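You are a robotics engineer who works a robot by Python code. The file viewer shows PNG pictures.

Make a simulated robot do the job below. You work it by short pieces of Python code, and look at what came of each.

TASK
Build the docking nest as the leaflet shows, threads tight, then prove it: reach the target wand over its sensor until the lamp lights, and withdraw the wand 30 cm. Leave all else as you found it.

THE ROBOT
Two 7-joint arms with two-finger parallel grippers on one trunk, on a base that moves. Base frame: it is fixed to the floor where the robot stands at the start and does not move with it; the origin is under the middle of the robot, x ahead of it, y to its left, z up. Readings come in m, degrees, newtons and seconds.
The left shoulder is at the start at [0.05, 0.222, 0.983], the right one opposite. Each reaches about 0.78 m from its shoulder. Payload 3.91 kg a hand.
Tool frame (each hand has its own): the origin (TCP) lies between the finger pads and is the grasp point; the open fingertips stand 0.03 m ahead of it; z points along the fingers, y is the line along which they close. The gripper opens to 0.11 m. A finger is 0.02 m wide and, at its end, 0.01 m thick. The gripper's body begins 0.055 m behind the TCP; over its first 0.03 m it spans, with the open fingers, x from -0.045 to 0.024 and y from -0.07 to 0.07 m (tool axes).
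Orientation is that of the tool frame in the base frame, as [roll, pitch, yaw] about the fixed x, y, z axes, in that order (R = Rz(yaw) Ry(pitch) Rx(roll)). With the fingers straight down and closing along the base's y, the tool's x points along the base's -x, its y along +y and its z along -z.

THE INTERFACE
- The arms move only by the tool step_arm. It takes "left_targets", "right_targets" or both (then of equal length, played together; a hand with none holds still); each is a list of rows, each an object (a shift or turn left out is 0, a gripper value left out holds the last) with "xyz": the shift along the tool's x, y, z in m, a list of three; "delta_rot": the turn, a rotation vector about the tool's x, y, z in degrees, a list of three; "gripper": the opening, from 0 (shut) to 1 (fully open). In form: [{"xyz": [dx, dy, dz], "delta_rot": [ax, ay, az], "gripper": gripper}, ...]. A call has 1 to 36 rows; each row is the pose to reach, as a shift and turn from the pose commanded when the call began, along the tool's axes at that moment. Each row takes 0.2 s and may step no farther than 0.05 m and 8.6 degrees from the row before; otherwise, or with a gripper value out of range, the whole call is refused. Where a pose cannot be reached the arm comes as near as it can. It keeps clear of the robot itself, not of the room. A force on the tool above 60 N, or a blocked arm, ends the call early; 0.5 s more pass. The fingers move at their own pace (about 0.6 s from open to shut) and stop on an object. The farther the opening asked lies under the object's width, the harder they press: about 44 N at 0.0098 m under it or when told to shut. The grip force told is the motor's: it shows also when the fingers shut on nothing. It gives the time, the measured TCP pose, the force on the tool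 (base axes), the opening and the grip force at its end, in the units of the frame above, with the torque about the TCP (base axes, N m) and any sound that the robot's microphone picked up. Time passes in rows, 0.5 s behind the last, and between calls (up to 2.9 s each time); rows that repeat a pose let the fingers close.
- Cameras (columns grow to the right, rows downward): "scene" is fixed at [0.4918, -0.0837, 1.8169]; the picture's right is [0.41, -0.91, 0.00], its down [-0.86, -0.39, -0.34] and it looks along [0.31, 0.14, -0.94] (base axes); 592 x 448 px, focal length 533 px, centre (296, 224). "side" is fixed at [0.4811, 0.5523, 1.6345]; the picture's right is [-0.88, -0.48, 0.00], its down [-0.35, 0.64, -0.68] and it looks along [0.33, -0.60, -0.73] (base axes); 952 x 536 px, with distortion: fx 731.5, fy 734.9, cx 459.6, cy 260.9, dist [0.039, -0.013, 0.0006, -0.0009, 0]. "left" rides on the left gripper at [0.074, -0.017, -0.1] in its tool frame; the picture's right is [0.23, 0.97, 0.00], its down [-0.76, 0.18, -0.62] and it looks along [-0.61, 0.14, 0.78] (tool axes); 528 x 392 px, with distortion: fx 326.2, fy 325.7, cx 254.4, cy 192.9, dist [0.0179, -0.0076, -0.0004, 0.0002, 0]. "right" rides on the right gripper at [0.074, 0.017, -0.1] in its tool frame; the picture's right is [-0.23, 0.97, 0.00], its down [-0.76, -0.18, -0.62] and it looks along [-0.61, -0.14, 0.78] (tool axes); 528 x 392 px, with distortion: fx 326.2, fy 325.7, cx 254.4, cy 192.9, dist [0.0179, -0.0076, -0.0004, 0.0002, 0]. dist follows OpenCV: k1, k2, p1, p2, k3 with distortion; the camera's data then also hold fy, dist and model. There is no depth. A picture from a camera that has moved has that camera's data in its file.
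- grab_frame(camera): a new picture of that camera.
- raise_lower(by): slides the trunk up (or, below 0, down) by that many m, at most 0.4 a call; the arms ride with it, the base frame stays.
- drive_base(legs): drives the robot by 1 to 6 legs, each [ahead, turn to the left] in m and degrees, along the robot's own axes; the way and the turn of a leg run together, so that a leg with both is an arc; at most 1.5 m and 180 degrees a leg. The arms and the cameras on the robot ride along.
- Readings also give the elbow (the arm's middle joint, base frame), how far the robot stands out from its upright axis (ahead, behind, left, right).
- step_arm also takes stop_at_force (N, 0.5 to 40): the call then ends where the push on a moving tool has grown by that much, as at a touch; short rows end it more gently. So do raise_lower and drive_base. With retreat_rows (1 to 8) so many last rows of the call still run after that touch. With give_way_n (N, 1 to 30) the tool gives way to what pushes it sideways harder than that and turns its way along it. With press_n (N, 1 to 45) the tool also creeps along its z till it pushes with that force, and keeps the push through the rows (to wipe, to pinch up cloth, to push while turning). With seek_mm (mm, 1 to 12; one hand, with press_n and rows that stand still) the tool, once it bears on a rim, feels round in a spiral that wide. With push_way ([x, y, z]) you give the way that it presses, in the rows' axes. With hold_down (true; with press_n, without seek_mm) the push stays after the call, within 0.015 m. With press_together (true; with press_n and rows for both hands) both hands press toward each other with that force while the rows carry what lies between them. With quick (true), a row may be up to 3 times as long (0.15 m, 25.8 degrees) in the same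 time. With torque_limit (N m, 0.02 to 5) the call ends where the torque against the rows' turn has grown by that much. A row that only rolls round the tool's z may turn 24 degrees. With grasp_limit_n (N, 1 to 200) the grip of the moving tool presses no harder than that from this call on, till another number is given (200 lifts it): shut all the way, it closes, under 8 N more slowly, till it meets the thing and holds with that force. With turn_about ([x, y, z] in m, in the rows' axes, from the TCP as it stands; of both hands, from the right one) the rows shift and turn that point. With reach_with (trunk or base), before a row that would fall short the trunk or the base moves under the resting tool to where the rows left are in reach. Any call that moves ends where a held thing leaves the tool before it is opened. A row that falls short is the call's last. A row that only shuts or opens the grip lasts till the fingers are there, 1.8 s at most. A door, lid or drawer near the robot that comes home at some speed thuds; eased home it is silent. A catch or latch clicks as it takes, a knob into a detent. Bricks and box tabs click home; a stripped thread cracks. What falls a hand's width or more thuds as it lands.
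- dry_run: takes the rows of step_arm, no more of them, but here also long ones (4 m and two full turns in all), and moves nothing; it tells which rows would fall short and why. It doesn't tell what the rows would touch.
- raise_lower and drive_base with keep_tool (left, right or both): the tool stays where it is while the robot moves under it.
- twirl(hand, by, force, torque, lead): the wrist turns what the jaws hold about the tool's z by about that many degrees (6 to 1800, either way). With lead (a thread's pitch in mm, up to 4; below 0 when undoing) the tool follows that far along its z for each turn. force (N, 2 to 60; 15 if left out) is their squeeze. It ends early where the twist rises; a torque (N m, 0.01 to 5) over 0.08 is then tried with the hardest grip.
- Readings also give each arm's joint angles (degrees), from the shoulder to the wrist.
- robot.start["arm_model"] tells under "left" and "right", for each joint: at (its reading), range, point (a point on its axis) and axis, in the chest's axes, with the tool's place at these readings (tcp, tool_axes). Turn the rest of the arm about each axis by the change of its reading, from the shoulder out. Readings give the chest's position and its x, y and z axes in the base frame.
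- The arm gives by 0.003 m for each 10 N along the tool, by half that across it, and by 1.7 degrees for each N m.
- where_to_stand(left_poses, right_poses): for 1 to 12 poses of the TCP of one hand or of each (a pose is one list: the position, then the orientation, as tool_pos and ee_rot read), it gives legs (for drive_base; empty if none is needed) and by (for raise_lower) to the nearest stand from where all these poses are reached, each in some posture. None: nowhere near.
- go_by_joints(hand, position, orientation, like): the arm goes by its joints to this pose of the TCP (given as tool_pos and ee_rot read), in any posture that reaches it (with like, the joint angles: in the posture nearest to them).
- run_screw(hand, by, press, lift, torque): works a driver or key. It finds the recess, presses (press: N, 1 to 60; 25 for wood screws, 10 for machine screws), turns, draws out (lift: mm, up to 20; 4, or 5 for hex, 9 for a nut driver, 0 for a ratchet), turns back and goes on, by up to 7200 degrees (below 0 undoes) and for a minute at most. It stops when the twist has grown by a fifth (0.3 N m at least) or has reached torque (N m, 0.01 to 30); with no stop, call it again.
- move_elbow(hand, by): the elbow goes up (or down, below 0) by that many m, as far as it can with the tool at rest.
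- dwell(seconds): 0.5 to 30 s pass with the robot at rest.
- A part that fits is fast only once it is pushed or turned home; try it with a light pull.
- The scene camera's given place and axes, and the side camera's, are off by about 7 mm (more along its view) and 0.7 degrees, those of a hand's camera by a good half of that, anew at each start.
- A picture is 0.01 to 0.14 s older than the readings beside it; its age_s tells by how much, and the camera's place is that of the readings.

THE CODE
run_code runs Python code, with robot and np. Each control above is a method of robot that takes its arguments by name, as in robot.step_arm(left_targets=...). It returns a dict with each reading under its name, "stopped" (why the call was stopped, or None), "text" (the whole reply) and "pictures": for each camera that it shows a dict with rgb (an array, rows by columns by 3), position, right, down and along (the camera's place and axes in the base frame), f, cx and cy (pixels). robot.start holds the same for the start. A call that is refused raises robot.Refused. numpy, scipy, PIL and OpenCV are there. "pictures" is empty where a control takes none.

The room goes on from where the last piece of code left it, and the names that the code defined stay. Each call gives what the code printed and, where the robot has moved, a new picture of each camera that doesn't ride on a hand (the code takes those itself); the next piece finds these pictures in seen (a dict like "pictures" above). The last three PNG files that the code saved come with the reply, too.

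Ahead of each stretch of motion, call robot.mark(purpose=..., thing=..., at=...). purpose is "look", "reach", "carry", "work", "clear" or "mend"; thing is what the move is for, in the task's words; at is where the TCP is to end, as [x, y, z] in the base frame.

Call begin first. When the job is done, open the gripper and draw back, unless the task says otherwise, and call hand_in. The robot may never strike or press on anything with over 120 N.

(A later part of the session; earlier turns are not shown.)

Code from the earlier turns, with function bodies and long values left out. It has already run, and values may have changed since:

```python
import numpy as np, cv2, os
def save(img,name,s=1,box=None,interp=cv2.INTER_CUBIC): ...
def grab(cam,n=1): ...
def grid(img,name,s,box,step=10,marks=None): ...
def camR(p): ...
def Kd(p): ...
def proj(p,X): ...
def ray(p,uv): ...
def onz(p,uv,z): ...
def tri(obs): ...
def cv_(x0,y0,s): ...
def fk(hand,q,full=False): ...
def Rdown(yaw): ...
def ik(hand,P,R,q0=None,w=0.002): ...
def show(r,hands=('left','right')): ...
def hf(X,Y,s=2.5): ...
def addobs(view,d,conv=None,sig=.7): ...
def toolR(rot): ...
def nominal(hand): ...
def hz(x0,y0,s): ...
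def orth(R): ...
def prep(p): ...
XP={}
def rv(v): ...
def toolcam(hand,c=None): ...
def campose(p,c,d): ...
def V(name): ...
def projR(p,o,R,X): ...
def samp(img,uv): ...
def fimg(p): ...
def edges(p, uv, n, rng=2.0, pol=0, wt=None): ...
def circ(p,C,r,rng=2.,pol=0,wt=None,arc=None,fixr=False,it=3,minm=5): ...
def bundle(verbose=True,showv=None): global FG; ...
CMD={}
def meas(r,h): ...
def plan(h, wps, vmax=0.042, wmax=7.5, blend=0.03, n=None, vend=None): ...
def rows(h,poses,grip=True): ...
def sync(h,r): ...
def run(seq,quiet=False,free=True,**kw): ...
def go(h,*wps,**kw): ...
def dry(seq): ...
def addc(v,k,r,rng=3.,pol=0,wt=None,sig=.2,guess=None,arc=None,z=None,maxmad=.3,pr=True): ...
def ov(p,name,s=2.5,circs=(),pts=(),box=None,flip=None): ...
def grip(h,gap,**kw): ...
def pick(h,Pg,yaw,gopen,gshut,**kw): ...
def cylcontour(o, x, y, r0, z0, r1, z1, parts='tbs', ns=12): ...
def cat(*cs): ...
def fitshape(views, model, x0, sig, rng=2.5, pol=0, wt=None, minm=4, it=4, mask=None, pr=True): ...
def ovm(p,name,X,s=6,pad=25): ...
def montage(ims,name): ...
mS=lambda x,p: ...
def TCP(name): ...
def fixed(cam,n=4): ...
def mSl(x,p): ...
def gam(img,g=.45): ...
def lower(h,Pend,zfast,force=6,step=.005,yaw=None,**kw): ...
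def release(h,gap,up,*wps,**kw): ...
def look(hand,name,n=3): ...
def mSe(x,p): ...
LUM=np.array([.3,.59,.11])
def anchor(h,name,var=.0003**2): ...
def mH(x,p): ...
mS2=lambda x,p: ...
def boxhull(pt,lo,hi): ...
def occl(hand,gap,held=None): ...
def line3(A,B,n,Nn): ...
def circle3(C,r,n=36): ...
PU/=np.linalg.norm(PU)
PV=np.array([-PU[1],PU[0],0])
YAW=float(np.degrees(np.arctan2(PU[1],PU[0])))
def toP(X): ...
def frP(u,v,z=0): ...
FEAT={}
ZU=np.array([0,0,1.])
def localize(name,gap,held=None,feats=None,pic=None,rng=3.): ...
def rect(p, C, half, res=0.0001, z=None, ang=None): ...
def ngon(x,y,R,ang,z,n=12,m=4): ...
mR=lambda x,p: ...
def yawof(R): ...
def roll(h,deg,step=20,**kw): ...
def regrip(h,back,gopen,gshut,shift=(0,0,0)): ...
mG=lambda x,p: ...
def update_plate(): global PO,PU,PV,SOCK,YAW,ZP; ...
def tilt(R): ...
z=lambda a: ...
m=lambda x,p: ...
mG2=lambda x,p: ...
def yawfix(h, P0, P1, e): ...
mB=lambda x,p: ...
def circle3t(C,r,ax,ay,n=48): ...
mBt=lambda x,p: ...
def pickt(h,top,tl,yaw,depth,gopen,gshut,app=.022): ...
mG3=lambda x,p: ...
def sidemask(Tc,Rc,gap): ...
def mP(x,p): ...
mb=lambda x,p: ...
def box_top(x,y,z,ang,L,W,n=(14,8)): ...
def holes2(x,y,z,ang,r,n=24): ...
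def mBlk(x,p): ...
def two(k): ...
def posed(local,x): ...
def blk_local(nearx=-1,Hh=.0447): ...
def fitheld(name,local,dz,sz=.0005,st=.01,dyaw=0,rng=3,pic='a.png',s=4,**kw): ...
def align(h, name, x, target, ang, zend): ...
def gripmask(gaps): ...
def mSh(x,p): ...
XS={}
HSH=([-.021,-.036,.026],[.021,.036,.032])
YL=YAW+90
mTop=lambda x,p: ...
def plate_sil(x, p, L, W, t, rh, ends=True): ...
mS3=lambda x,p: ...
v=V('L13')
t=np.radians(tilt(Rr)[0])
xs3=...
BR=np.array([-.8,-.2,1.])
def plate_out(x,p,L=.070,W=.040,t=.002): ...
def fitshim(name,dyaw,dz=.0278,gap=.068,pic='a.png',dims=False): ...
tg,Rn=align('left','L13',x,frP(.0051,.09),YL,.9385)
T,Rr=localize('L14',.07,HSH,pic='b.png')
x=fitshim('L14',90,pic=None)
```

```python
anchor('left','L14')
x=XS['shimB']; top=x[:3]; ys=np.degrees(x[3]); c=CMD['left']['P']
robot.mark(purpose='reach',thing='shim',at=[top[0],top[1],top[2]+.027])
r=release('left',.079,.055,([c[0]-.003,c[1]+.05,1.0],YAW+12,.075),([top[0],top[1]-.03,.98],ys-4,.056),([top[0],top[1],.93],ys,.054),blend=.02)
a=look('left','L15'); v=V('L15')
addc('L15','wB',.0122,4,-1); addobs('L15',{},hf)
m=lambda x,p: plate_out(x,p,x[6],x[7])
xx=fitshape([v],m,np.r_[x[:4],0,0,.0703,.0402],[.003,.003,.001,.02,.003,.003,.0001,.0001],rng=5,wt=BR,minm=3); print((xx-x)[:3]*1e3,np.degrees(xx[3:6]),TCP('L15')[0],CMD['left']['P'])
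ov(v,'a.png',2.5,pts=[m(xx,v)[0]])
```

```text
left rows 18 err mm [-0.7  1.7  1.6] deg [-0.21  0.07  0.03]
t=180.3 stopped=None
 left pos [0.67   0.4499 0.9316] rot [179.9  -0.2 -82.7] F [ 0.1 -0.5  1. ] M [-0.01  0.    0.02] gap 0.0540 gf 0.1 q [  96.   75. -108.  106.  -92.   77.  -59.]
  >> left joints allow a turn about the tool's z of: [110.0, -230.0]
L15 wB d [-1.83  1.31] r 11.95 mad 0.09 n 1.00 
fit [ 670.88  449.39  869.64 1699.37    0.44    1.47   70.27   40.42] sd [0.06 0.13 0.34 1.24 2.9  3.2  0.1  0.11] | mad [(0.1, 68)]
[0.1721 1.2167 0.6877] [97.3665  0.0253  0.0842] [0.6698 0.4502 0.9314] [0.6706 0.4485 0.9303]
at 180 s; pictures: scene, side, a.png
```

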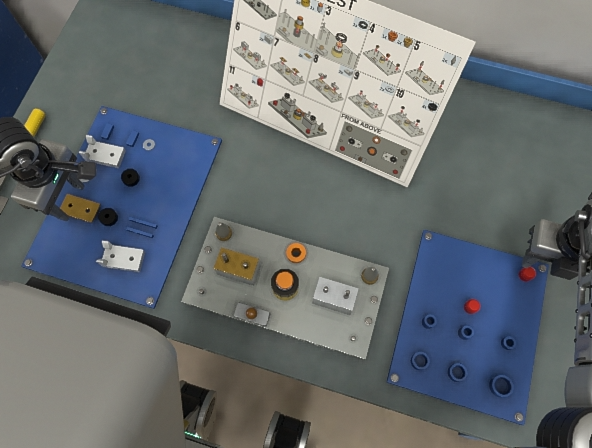

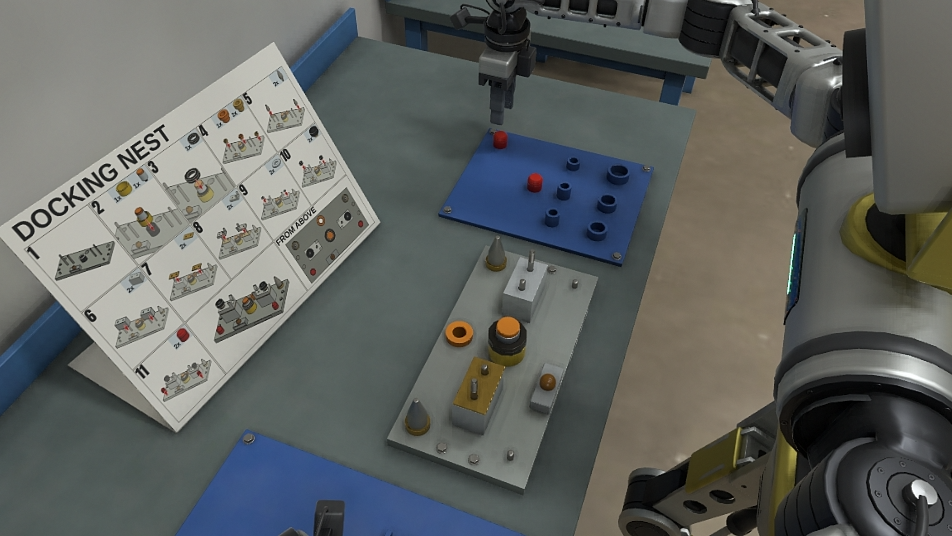

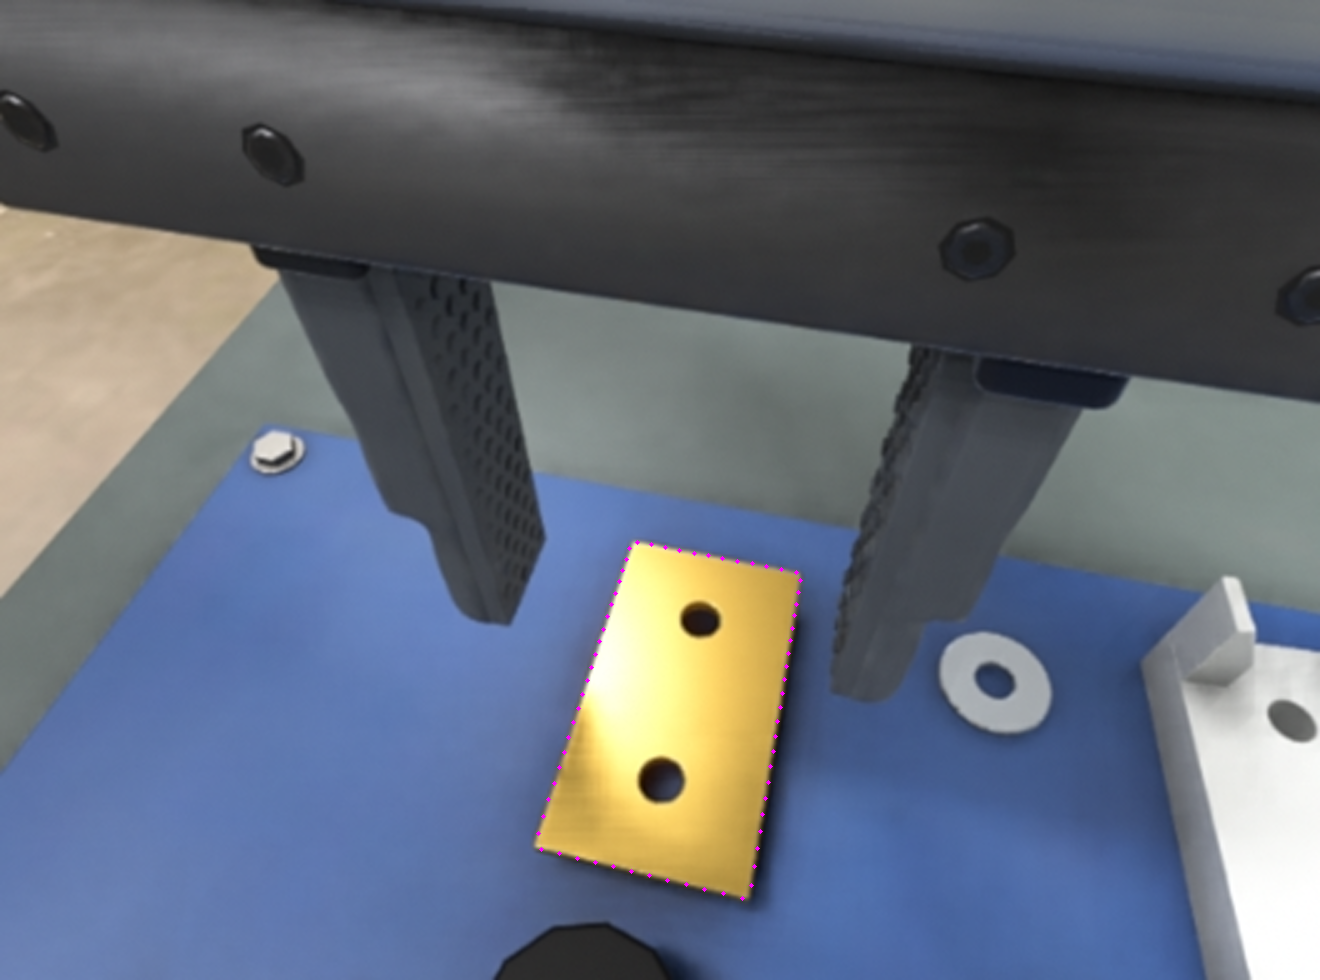

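```python
anchor('left','L15')
Pg=[xx[0],xx[1],xx[2]+.0265]; ys=np.degrees(xx[3])
r=pick('left',Pg,ys,.052,.034)
a=look('left','L16'); x=fitshim('L16',0,dz=.0265,pic=None)
assert .037<r['left_finger_gap']<.042 and r['left_gripper_force']>10
K=frP(.0051,-.09)
robot.mark(purpose='carry',thing='shim',at=[K[0],K[1],.940])
r=go('left',([Pg[0],Pg[1],.94],),([Pg[0]+.005,Pg[1]-.07,1.005],),([K[0]-.004,K[1]+.04,1.008],YL),([K[0],K[1],1.0],),([K[0],K[1],.986],),blend=.018,vmax=.038)
b=look('left','L17'); HS2=([-.036,-.021,.025],[.036,.021,.031])
T,Rr=localize('L17',.04,HS2,pic='b.png'); x=fitshim('L17',0,dz=.0265)
```

```text
left rows 4 err mm [ 1.5 -2.7 -2.1] deg [-0.05 -0.41 -0.27]
t=181.7 stopped=None
 left pos [0.6724 0.4467 0.894 ] rot [-179.6   -0.1  -82.9] F [ 1.1 -0.4 -0.2] M [-0.01  0.    0.  ] gap 0.0392 gf 22.1 q [  91.   73. -110.  104.  -94.   72.  -58.]
  >> left joints allow a turn about the tool's z of: [110.0, -230.0]
fit [ 671.88  448.49  868.6  1698.67   -2.23   -8.89   70.32   40.21] sd [0.05 0.12 0.24 1.14 3.06 3.33 0.09 0.08] | mad [(0.14, 67)]
  part: plate mm [ 31.37 420.45   2.73] yaw-plate 90.1 tilt [-0.13 -0.51] in hand [-0.72  0.15 25.37]
left rows 18 err mm [ 3.1 -1.2 -1.8] deg [-0.1  -0.01 -0.13]
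t=185.7 stopped=None
 left pos [ 0.7131 -0.0624  0.9842] rot [-180.    -0.1  -82.9] F [-0.1  0.6 -0.9] M [-0.03  0.01  0.  ] gap 0.0392 gf 22.2 q [  98.  -11. -100.   76.  -80.   81.   -4.]
  >> left joints allow a turn about the tool's z of: [160.0, -180.0]
L17 TCP [ 0.7115 -0.0638  0.9832] plate mm [  6.25 -92.77 117.36] rpy [-0.07  0.09 89.96] d [-0.63 -1.2  -1.04] sd [0.19 0.36 0.24] cmd-act [-0.8   2.34  2.37]
    {'eF': (20, -0.03, 0.1), 'sens': (30, -0.12, 0.24), 'eN': (20, 0.06, 0.11)}
fit [ 711.19  -63.08  957.39 1696.04    4.87   -0.86   70.35   40.16] sd [0.06 0.13 0.29 1.17 4.48 2.9  0.11 0.1 ] | mad [(0.11, 68)]
  part: plate mm [  6.01 -92.    91.53] yaw-plate 89.95 tilt [ 0.28 -0.05] in hand [-0.82  0.22 25.83]
at 186 s; pictures: scene, side, b.png, a.png
```

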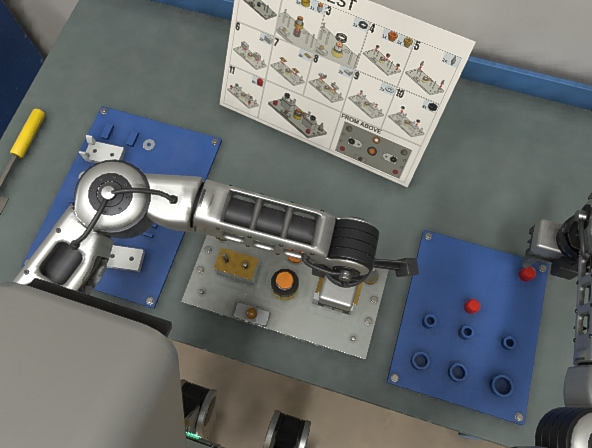

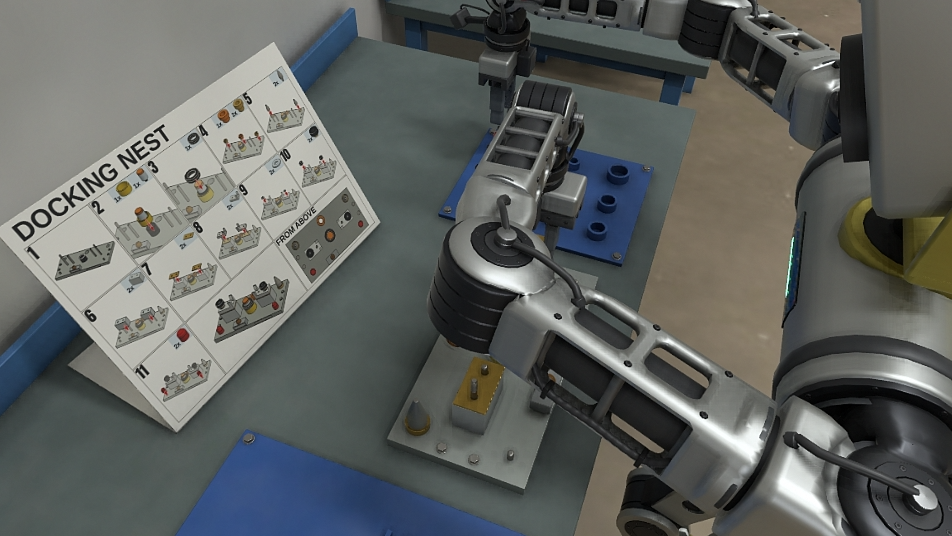

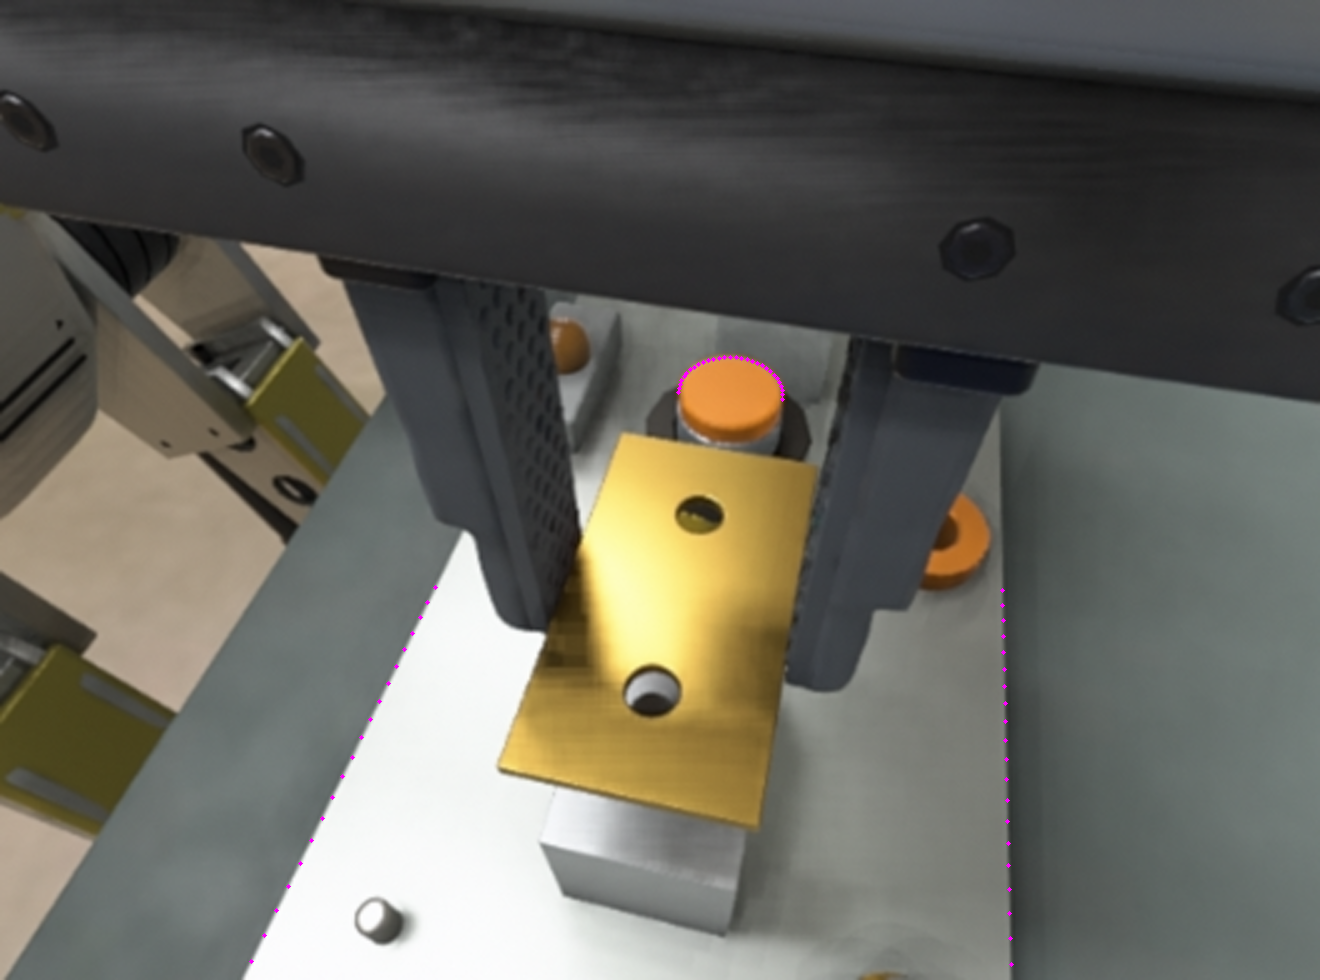

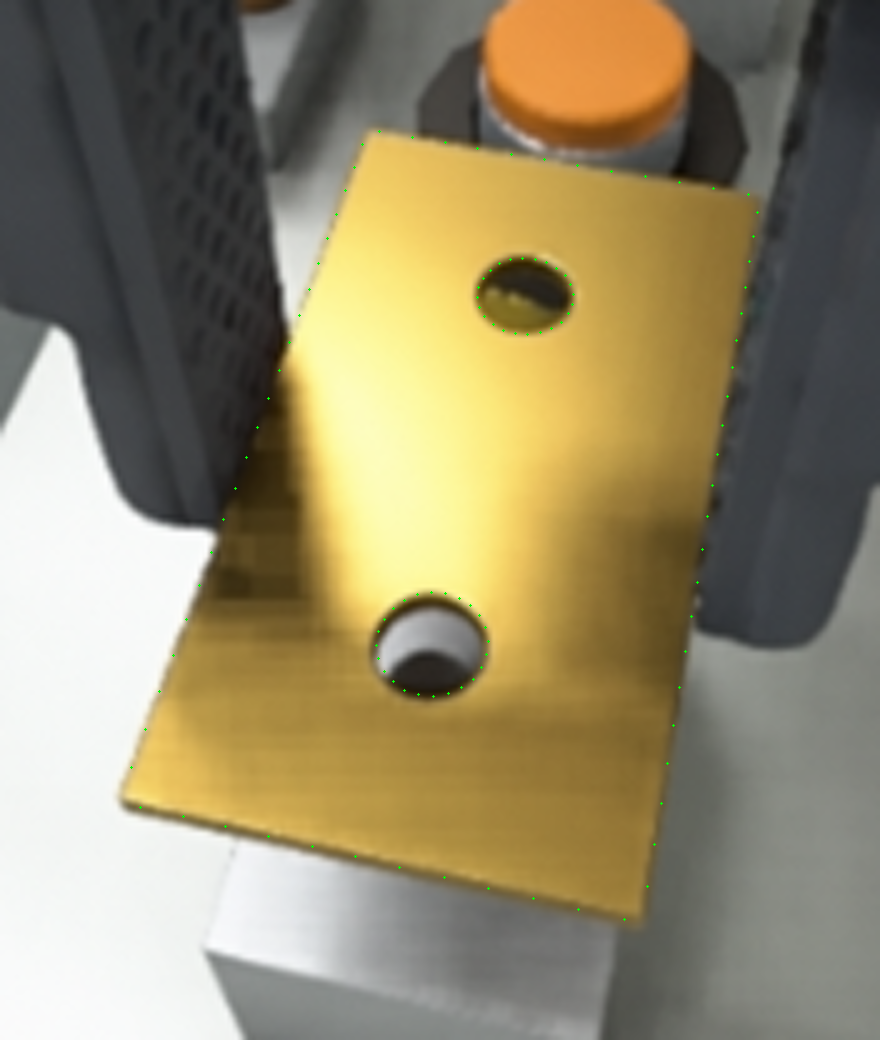

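```python
v=V('L17')
mb2=lambda y,p: cat(line3(frP(y[0]-.02,y[1]-.035,.045),frP(y[0]+.02,y[1]-.035,.045),16,-PV),line3(frP(y[0]-.02,y[1]-.035,0),frP(y[0]+.02,y[1]-.035,0),16,-PV),line3(frP(y[0]-.02,y[1]-.035,0),frP(y[0]-.02,y[1]-.035,.045),10,-PU),line3(frP(y[0]+.02,y[1]-.035,0),frP(y[0]+.02,y[1]-.035,.045),10,PU))
y=fitshape([v],mb2,[.0051,-.09],[.002,.002],rng=3)
scn=V(dict(seen['scene'],hand='scene'))
im=ov(v,'a.png',6,circs=[(frP(.0051,-.108,.0805),.003),(frP(.0051,-.108,.079),.004)],pts=[mb2(y,v)[0]],box=(200,250,320,385))
```

```text
fit [  5.22 -90.83] sd [0.06 0.03] | mad [(0.2, 51)]
at 186 s; pictures: a.png
```

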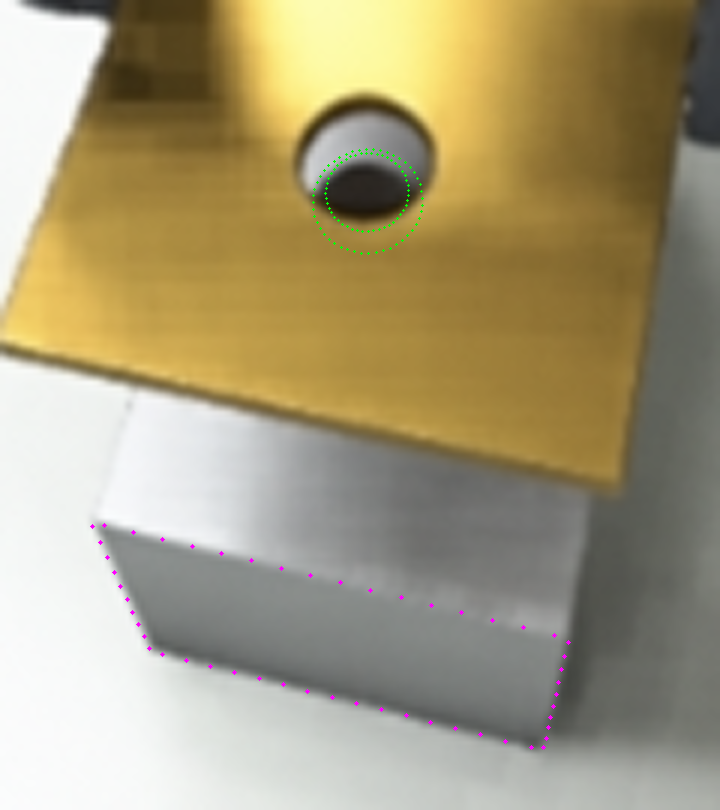

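```python
x[4:6]=np.radians(tilt(Rr)[0])
tg,Rn=align('left','L17',x,frP(.0051,-.0906),YL,.9385)
r=lower('left',tg,1.1,force=4,step=.004,yaw=Rn)
b=look('left','L18'); T,Rr=localize('L18',.04,HS2,pic='b.png'); x=fitshim('L18',0,dz=.0257,pic=None)
def cradle_local(): return holes2(0,0,0,0,.0044)
for k in ('crA','crB'): C,an,L=two(k); print(k,C,np.degrees(an),L)
montage([rect(V(n),two('crA')[0],(.045,.06),.0002) for n in ('S0','L0')],'a.png')
```

```text
shift mm [-1.09  1.23] turn [ 0.1  -0.02  0.05]
left rows 12 err mm [0.5 0.7 3.1] deg [-0.1  -0.01 -0.14]
t=188.4 stopped=None
 left pos [ 0.7109 -0.0619  0.9416] rot [-180.    -0.1  -82.9] F [-1.   0.7  3.4] M [-0.01  0.12  0.  ] gap 0.0392 gf 22.7 q [  94.  -11. -103.   76.  -83.   77.   -3.]
  >> left joints allow a turn about the tool's z of: [160.0, -180.0]
L18 TCP [ 0.7104 -0.0613  0.9405] plate mm [  5.47 -90.13  74.68] rpy [-0.03  0.07 89.93] d [-0.19 -0.02 -0.92] sd [0.18 0.6  0.19] cmd-act [ 0.01 -1.29 -2.04]
    {'eF': (22, -0.11, 0.17), 'eN': (18, -0.06, 0.11)}
fit [ 710.14  -60.63  914.8  1696.19    2.84   -1.44   70.34   40.08] sd [0.07 0.14 0.31 1.19 4.48 3.34 0.11 0.12] | mad [(0.13, 67)]
  part: plate mm [  5.27 -89.44  48.94] yaw-plate 89.96 tilt [ 0.16 -0.08] in hand [-0.71  0.18 25.74]
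crA [0.6197 0.3227 0.8717] 105.39428401399203 0.036326920754040884
crB [0.7897 0.4661 0.872 ] 101.00356301193001 0.03582095458248225
at 188 s; pictures: scene, side, b.png, a.png
```

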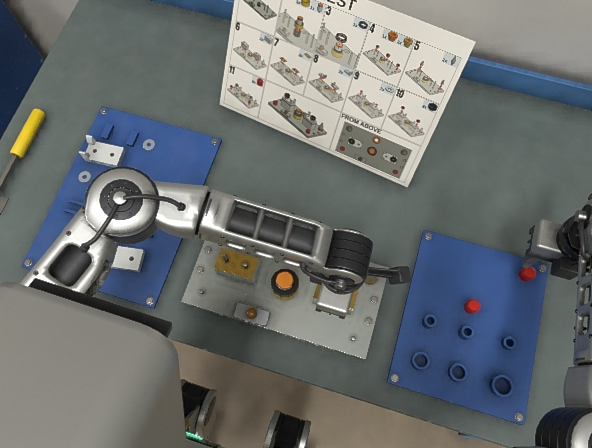

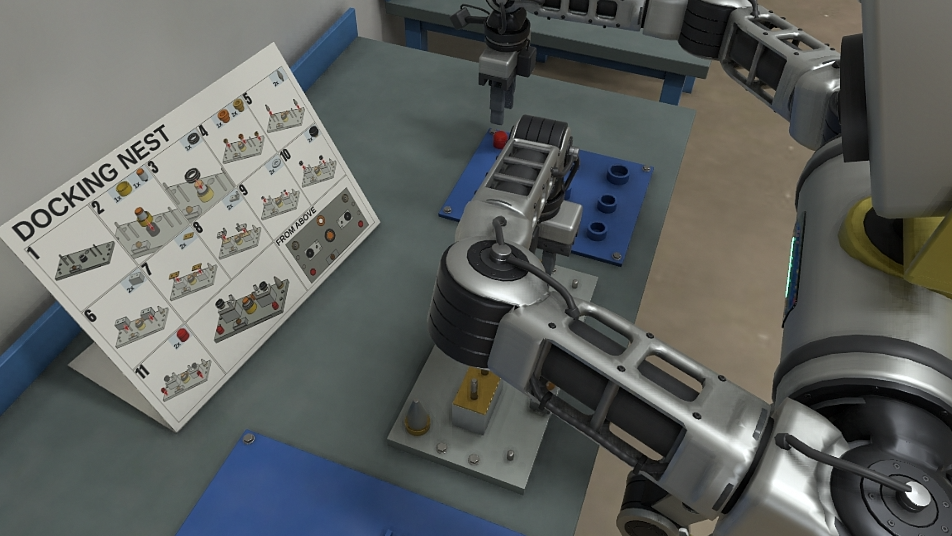

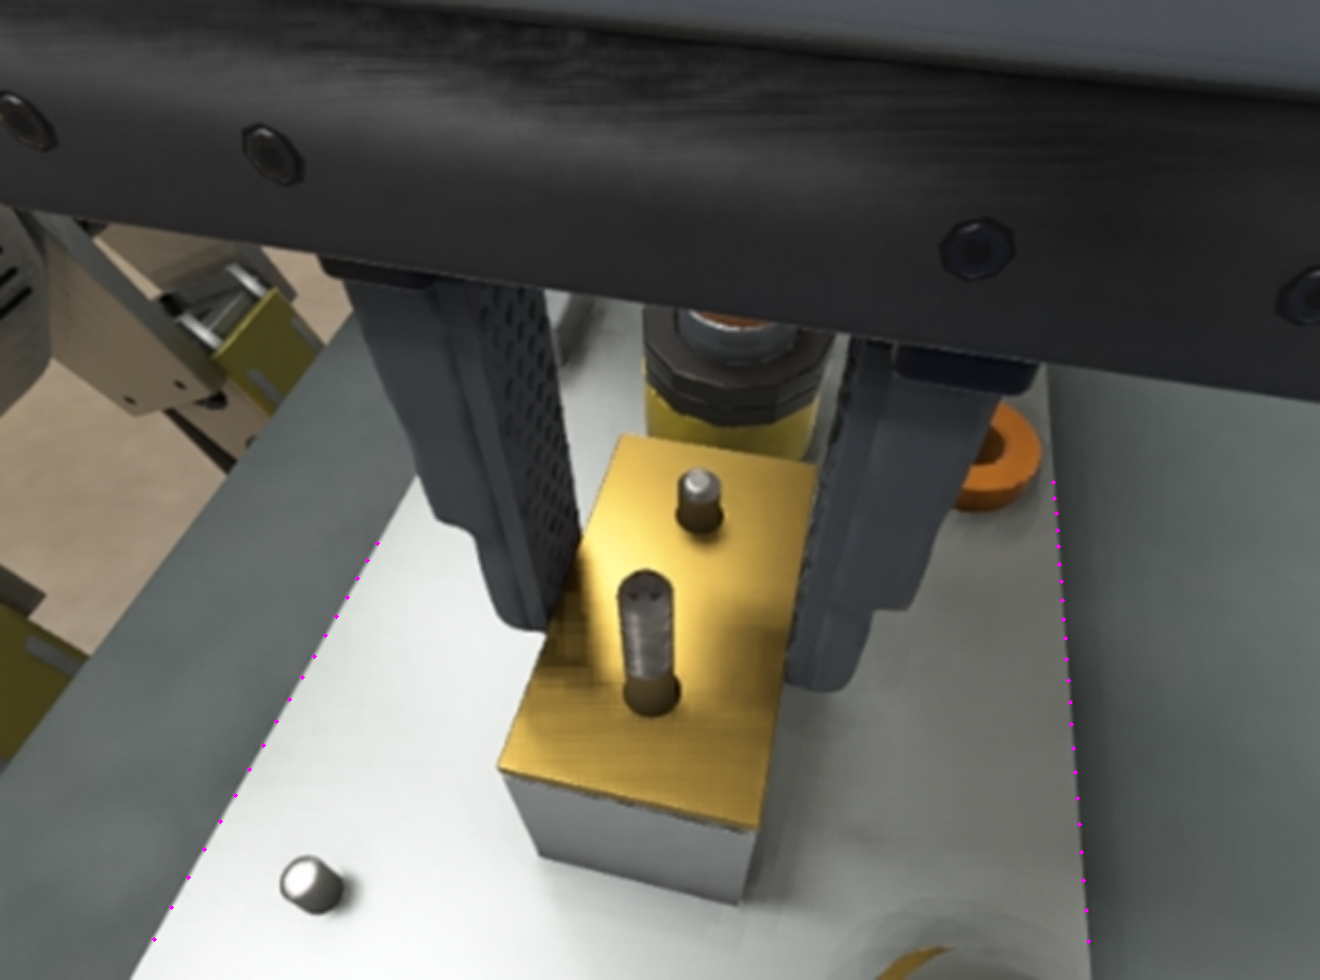

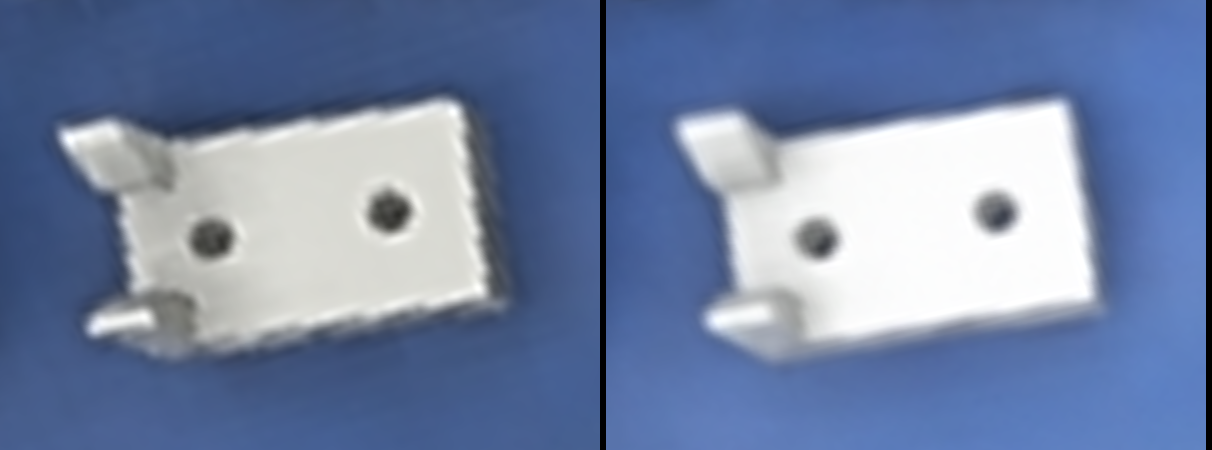

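```python
CMD['left']['P']=np.r_[T[:2],.9385]; CMD['left']['R']=orth(Rr)
C,an,L=two('crA'); yc=np.degrees(an); c=CMD['left']['P']
robot.mark(purpose='reach',thing='fork bracket',at=[C[0],C[1],C[2]+.021])
# ease the push while the fingers open
c0=CMD['left']; P0_=c0['P'].copy(); g0=c0['g']; c0['P']=P0_+[0,0,.003]; c0['g']=.054/.11
pl=[(c0['P'].copy(),c0['R'],c0['g'])]+plan('left',[(P0_+[0,0,.058],),([c[0]-.01,c[1]+.05,1.003],),([C[0]+.01,C[1]-.04,.995],yc),([C[0],C[1],.945],)],blend=.02)
c0['P']=P0_; c0['g']=g0
r=run({'left':pl})
a=look('left','L19'); v=V('L19')
def mCr(x,p): # holes, the two long top edges and the plain end
    R=rv([0,0,x[3]]); A=np.array
    loc=cat(holes2(0,0,0,0,.0044),line3(A([-.035,.02,0]),A([.012,.02,0]),14,A([0,1.,0])),line3(A([-.035,-.02,0]),A([.012,-.02,0]),14,A([0,-1.,0])),line3(A([-.035,.02,0]),A([-.035,-.02,0]),12,A([-1.,0,0])))
    return posed(loc,x)
xc=fitshape([v],mCr,np.r_[C,an,0,0],[.003,.003,.002,.03,0,0],rng=5); print((xc[:3]-C)*1e3,np.degrees(xc[3]),TCP('L19')[0],CMD['left']['P'])
ov(v,'a.png',2.5,pts=[mCr(xc,v)[0]])
```

```text
left rows 15 err mm [-2.1  1.3  3.2] deg [ 0.37 -0.21  0.1 ]
t=191.8 stopped=None
 left pos [0.6176 0.324  0.9482] rot [-179.7    0.3  -74.5] F [ 0.5 -0.3 -0.1] M [ 0.    0.01 -0.01] gap 0.0542 gf 0.0 q [ 101.   69. -112.  130.  -95.   79.  -21.]
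  >> left joints allow a turn about the tool's z of: [150.0, -190.0]
fit [ 620.51  322.84  872.91 1847.65    0.      0.  ] sd [0.04 0.06 0.19 1.47 0.   0.  ] | mad [(0.12, 88)]
[0.7737 0.1291 1.2484] 105.86236991786602 [0.617  0.324  0.9483] [0.6176 0.324  0.9482]
at 192 s; pictures: scene, side, a.png
```

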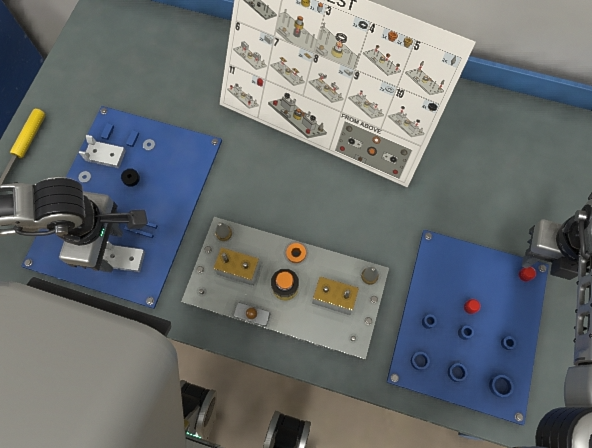

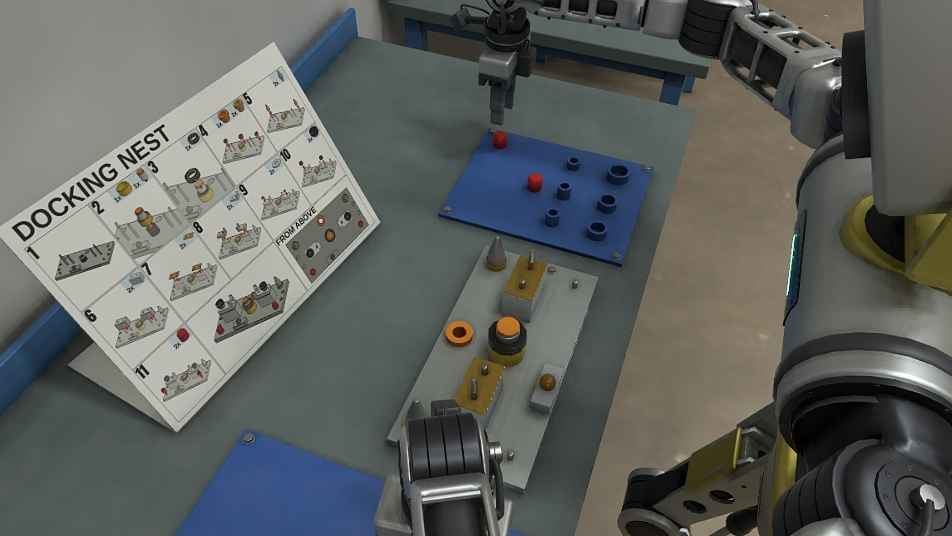

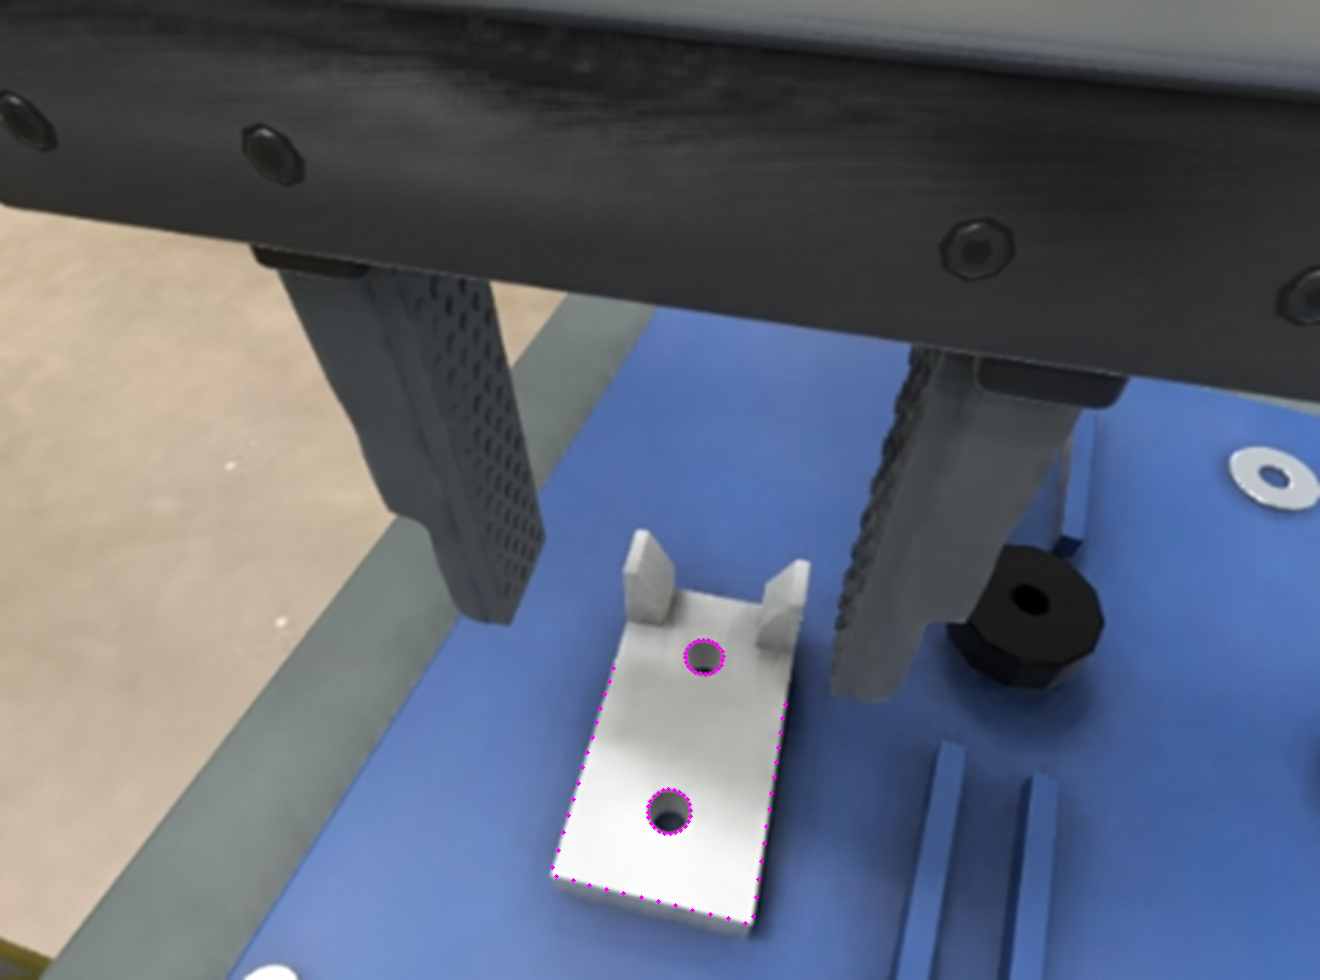

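```python
addc('L19','crA_h1',.0044,4,1); addc('L19','crA_h2',.0044,4,1); addobs('L19',dict(nutA=(1030,599)),hf,.6); addc('L19','wB',.012,4,-1); SD=bundle(verbose=False); update_plate(); YL=YAW+90; YB=YAW-180
v=V('L19'); xc=fitshape([v],mCr,xc,[.003,.003,.001,.03,0,0],rng=3); print(XP['crA_h1'],XP['wB'],XP['nutA'])
anchor('left','L19')
Pg=[xc[0],xc[1],xc[2]+.021]
r=pick('left',Pg,np.degrees(xc[3]),.054,.028)
assert .037<r['left_finger_gap']<.042
K=frP(.0051,-.09)
robot.mark(purpose='carry',thing='fork bracket',at=[K[0],K[1],.947])
r=go('left',([Pg[0],Pg[1],.95],),([Pg[0]+.015,Pg[1]-.06,1.012],),([K[0]-.008,K[1]+.04,1.014],YL),([K[0],K[1],1.006],),([K[0],K[1],.991],),blend=.018,vmax=.038)
b=look('left','L20'); HC=([-.036,-.021,-.005],[.036,.021,.036])
FEAT['bR']=(lambda o: cat(line3(frP(.0052-.02,-.1252,0),frP(.0052+.02,-.1252,0),16,-PV),line3(frP(.0052-.02,-.1252,0),frP(.0052-.02,-.1252,.044),10,-PU),line3(frP(.0052+.02,-.1252,0),frP(.0052+.02,-.1252,.044),10,PU)),LUM)
T,Rr=localize('L20',.04,HC,pic='b.png')
LC=mCr(np.zeros(6),None); x=fitheld('L20',LC,.021,st=.003)
```

```text
L19 crA_h1 d [-0.94  0.7 ] r 4.39 mad 0.08 n 1.00 
L19 crA_h2 d [-1.71  0.34] r 4.39 mad 0.07 n 1.00 
L19 wB d [-1.44 -0.54] r 12.08 mad 0.13 n 0.87 
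[0.6938 0.0276 0.8659] 7.202619667374336 0.28034222098387185
fit [ 619.95  322.65  873.06 1848.21    0.      0.  ] sd [0.04 0.06 0.18 1.47 0.   0.  ] | mad [(0.11, 88)]
[0.6149 0.3401 0.8727] [0.733  0.4793 0.861 ] [0.6767 0.3861 0.8813]
left rows 6 err mm [ 1.4 -1.8 -1.8] deg [-0.06  0.19  0.21]
t=193.6 stopped=None
 left pos [0.6213 0.3208 0.8923] rot [179.8   0.  -73.9] F [ 0.1 -0.7 -0.2] M [0.03 0.01 0.  ] gap 0.0388 gf 43.2 q [  93.   66. -115.  126. -102.   72.  -19.]
  >> left joints allow a turn about the tool's z of: [150.0, -190.0]
left rows 15 err mm [1.7 0.5 0.2] deg [-0.11  0.09  0.1 ]
t=197.1 stopped=None
 left pos [ 0.7118 -0.0606  0.9912] rot [179.9  -0.1 -82.7] F [ 0.1 -1.2 -0.6] M [ 0.    0.02 -0.01] gap 0.0388 gf 43.8 q [ 98. -10. -99.  77. -79.  82.  -4.]
  >> left joints allow a turn about the tool's z of: [160.0, -180.0]
L20 TCP [ 0.7121 -0.0605  0.9904] plate mm [  7.16 -89.69 124.49] rpy [-0.05  0.18 90.13] d [ 0.9  -1.16 -1.13] sd [0.2  0.18 0.27] cmd-act [-1.63 -0.45  0.68]
    {'eF': (20, -0.08, 0.1), 'eN': (22, -0.19, 0.19), 'bR': (28, 0.13, 0.14)}
fit [ 711.8   -59.3   969.37 1700.08    5.72    0.64] sd [0.04 0.08 0.14 1.24 2.92 2.91] | mad [(0.1, 83)]
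  part: plate mm [  6.97 -88.44 103.49] yaw-plate 90.2 tilt [0.33 0.04] in hand [-1.3   0.15 21.  ]
at 197 s; pictures: scene, side, b.png, a.png
```

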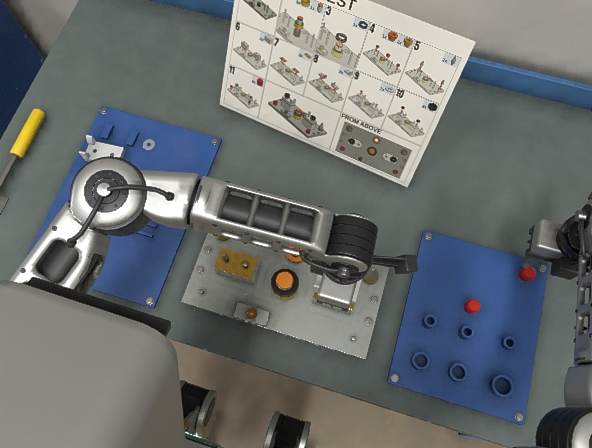

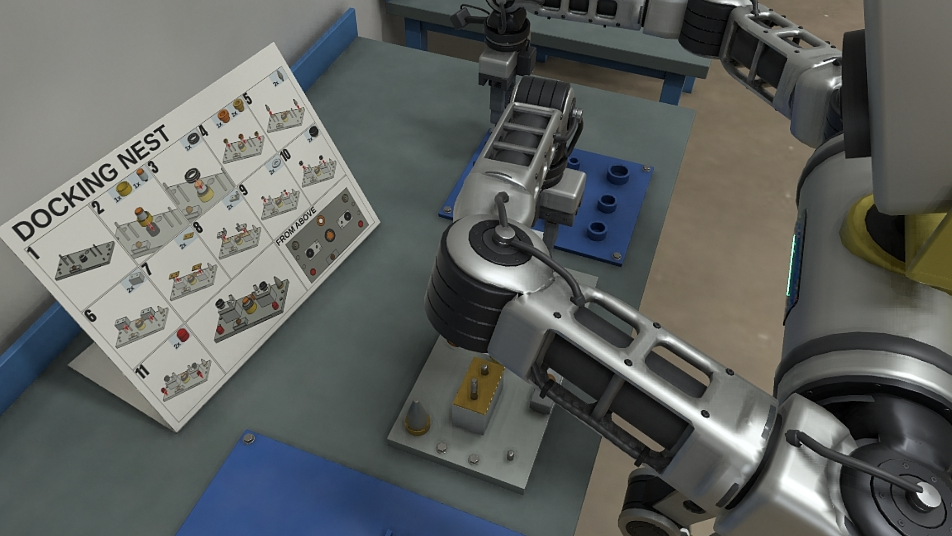

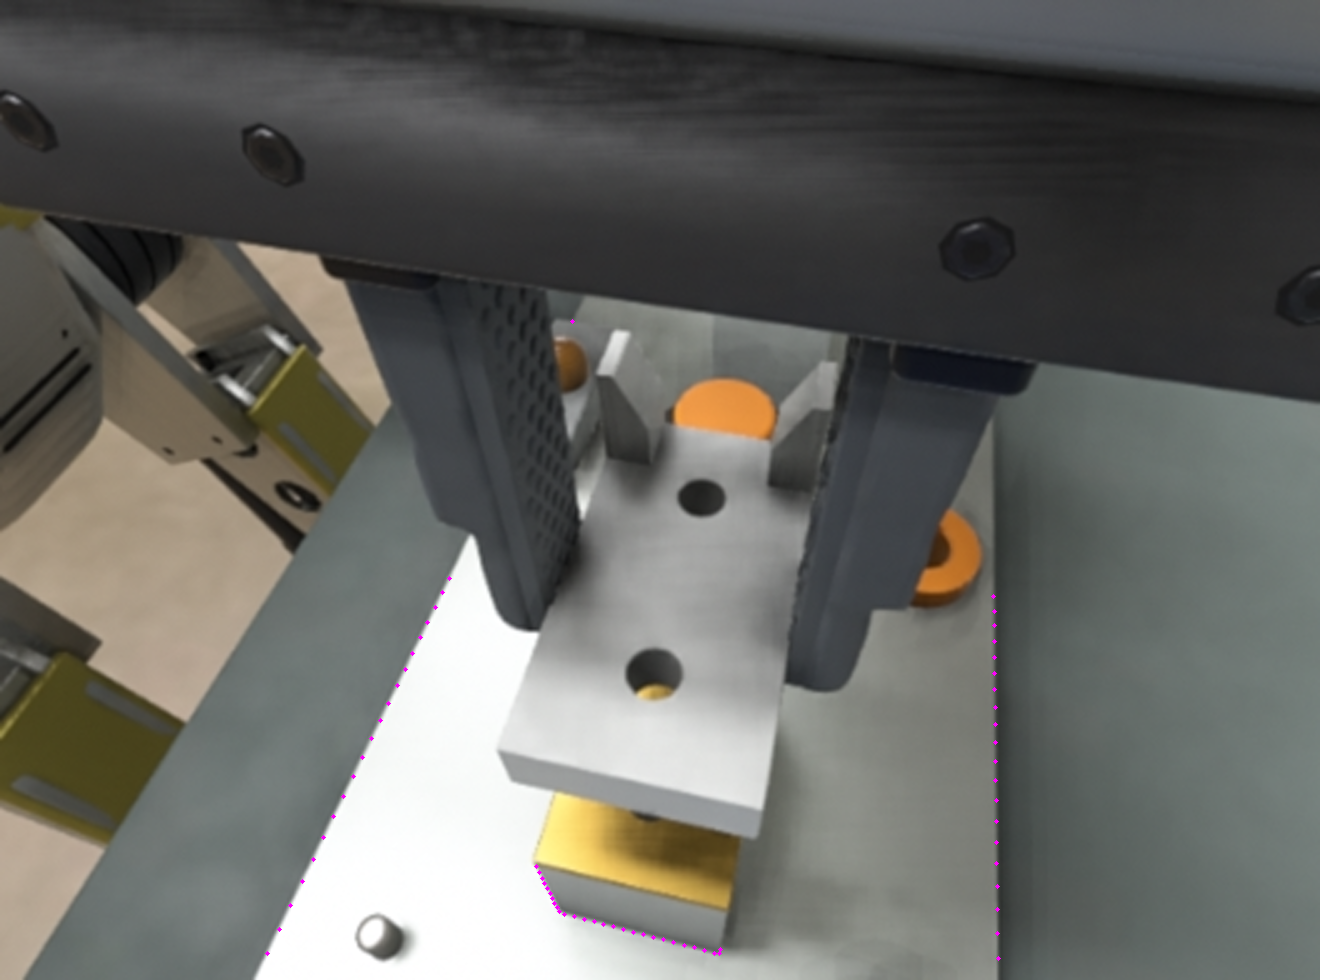

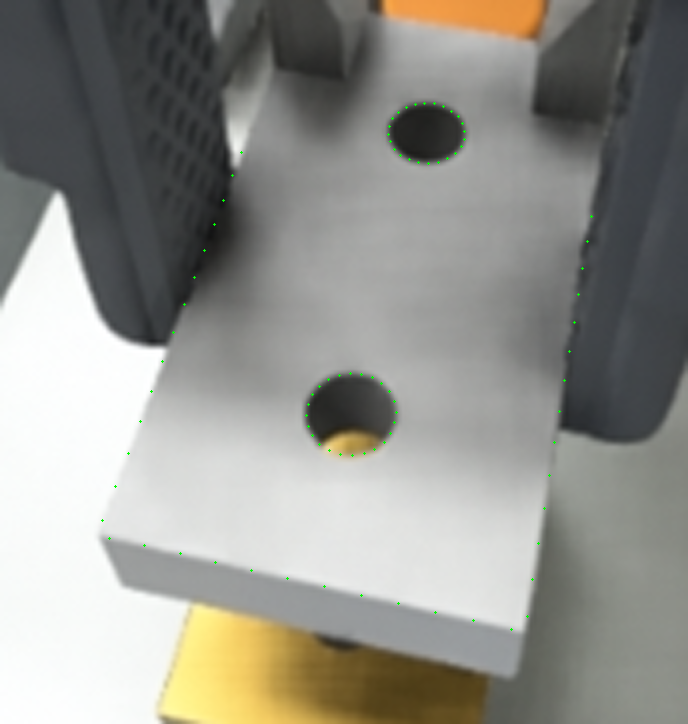

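```python
v=V('L20'); th=fitshape([v],lambda y,p: posed(line3(np.array([-.035,.02,-y[0]]),np.array([-.035,-.02,-y[0]]),14,-ZU),x),[.013],[.003],rng=4); print('thickness',th)
x[4:6]=np.radians(tilt(Rr)[0])
tg,Rn=align('left','L20',x,frP(.0051,-.09),YL,.9425)
r=lower('left',tg,1.1,force=6,step=.004,yaw=Rn)
b=look('left','L21'); T,Rr=localize('L21',.04,HC,pic='b.png'); x=fitheld('L21',LC,.021,st=.003,pic=None)
```

```text
fit [14.22] sd [0.12] | mad [(0.09, 14)]
thickness [0.0142]
shift mm [-1.69 -1.84] turn [ 0.15 -0.08 -0.2 ]
left rows 12 err mm [-0.4  0.3 39.6] deg [-0.19 -0.13 -0.03]
t=198.5 stopped=stopped in row 5 (left hand): the force on the tool changed by as much as was asked; the commanded pose now lies on the row's line, as far along as the tool got
 left pos [ 0.71   -0.0621  0.9821] rot [-179.9   -0.2  -82.9] F [0.8 0.4 1. ] M [ 0.04  0.   -0.01] gap 0.0388 gf 44.3 q [  98.  -11. -100.   77.  -80.   80.   -4.]
  >> left joints allow a turn about the tool's z of: [170.0, -180.0] | stopped in row 5 (left hand): the force on the tool changed by as much as was asked; the commanded pose now lies on the row's line, as far along as the tool got
L21 TCP [ 0.71   -0.0629  0.9804] plate mm [  4.7  -91.73 114.52] rpy [-0.21  0.11 89.92] d [ 0.13 -0.79 -0.97] sd [0.18 0.17 0.25] cmd-act [0.49 0.5  1.7 ]
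    {'eF': (21, -0.07, 0.09), 'eN': (20, -0.15, 0.15), 'bR': (28, 0.09, 0.13)}
fit [ 709.68  -61.66  959.45 1696.47    3.56   -1.96] sd [0.04 0.08 0.14 1.22 2.89 2.96] | mad [(0.13, 86)]
  part: plate mm [  4.57 -90.52  93.57] yaw-plate 90.0 tilt [ 0.2  -0.11] in hand [-1.29  0.14 20.95]
at 199 s; pictures: scene, side, b.png
```

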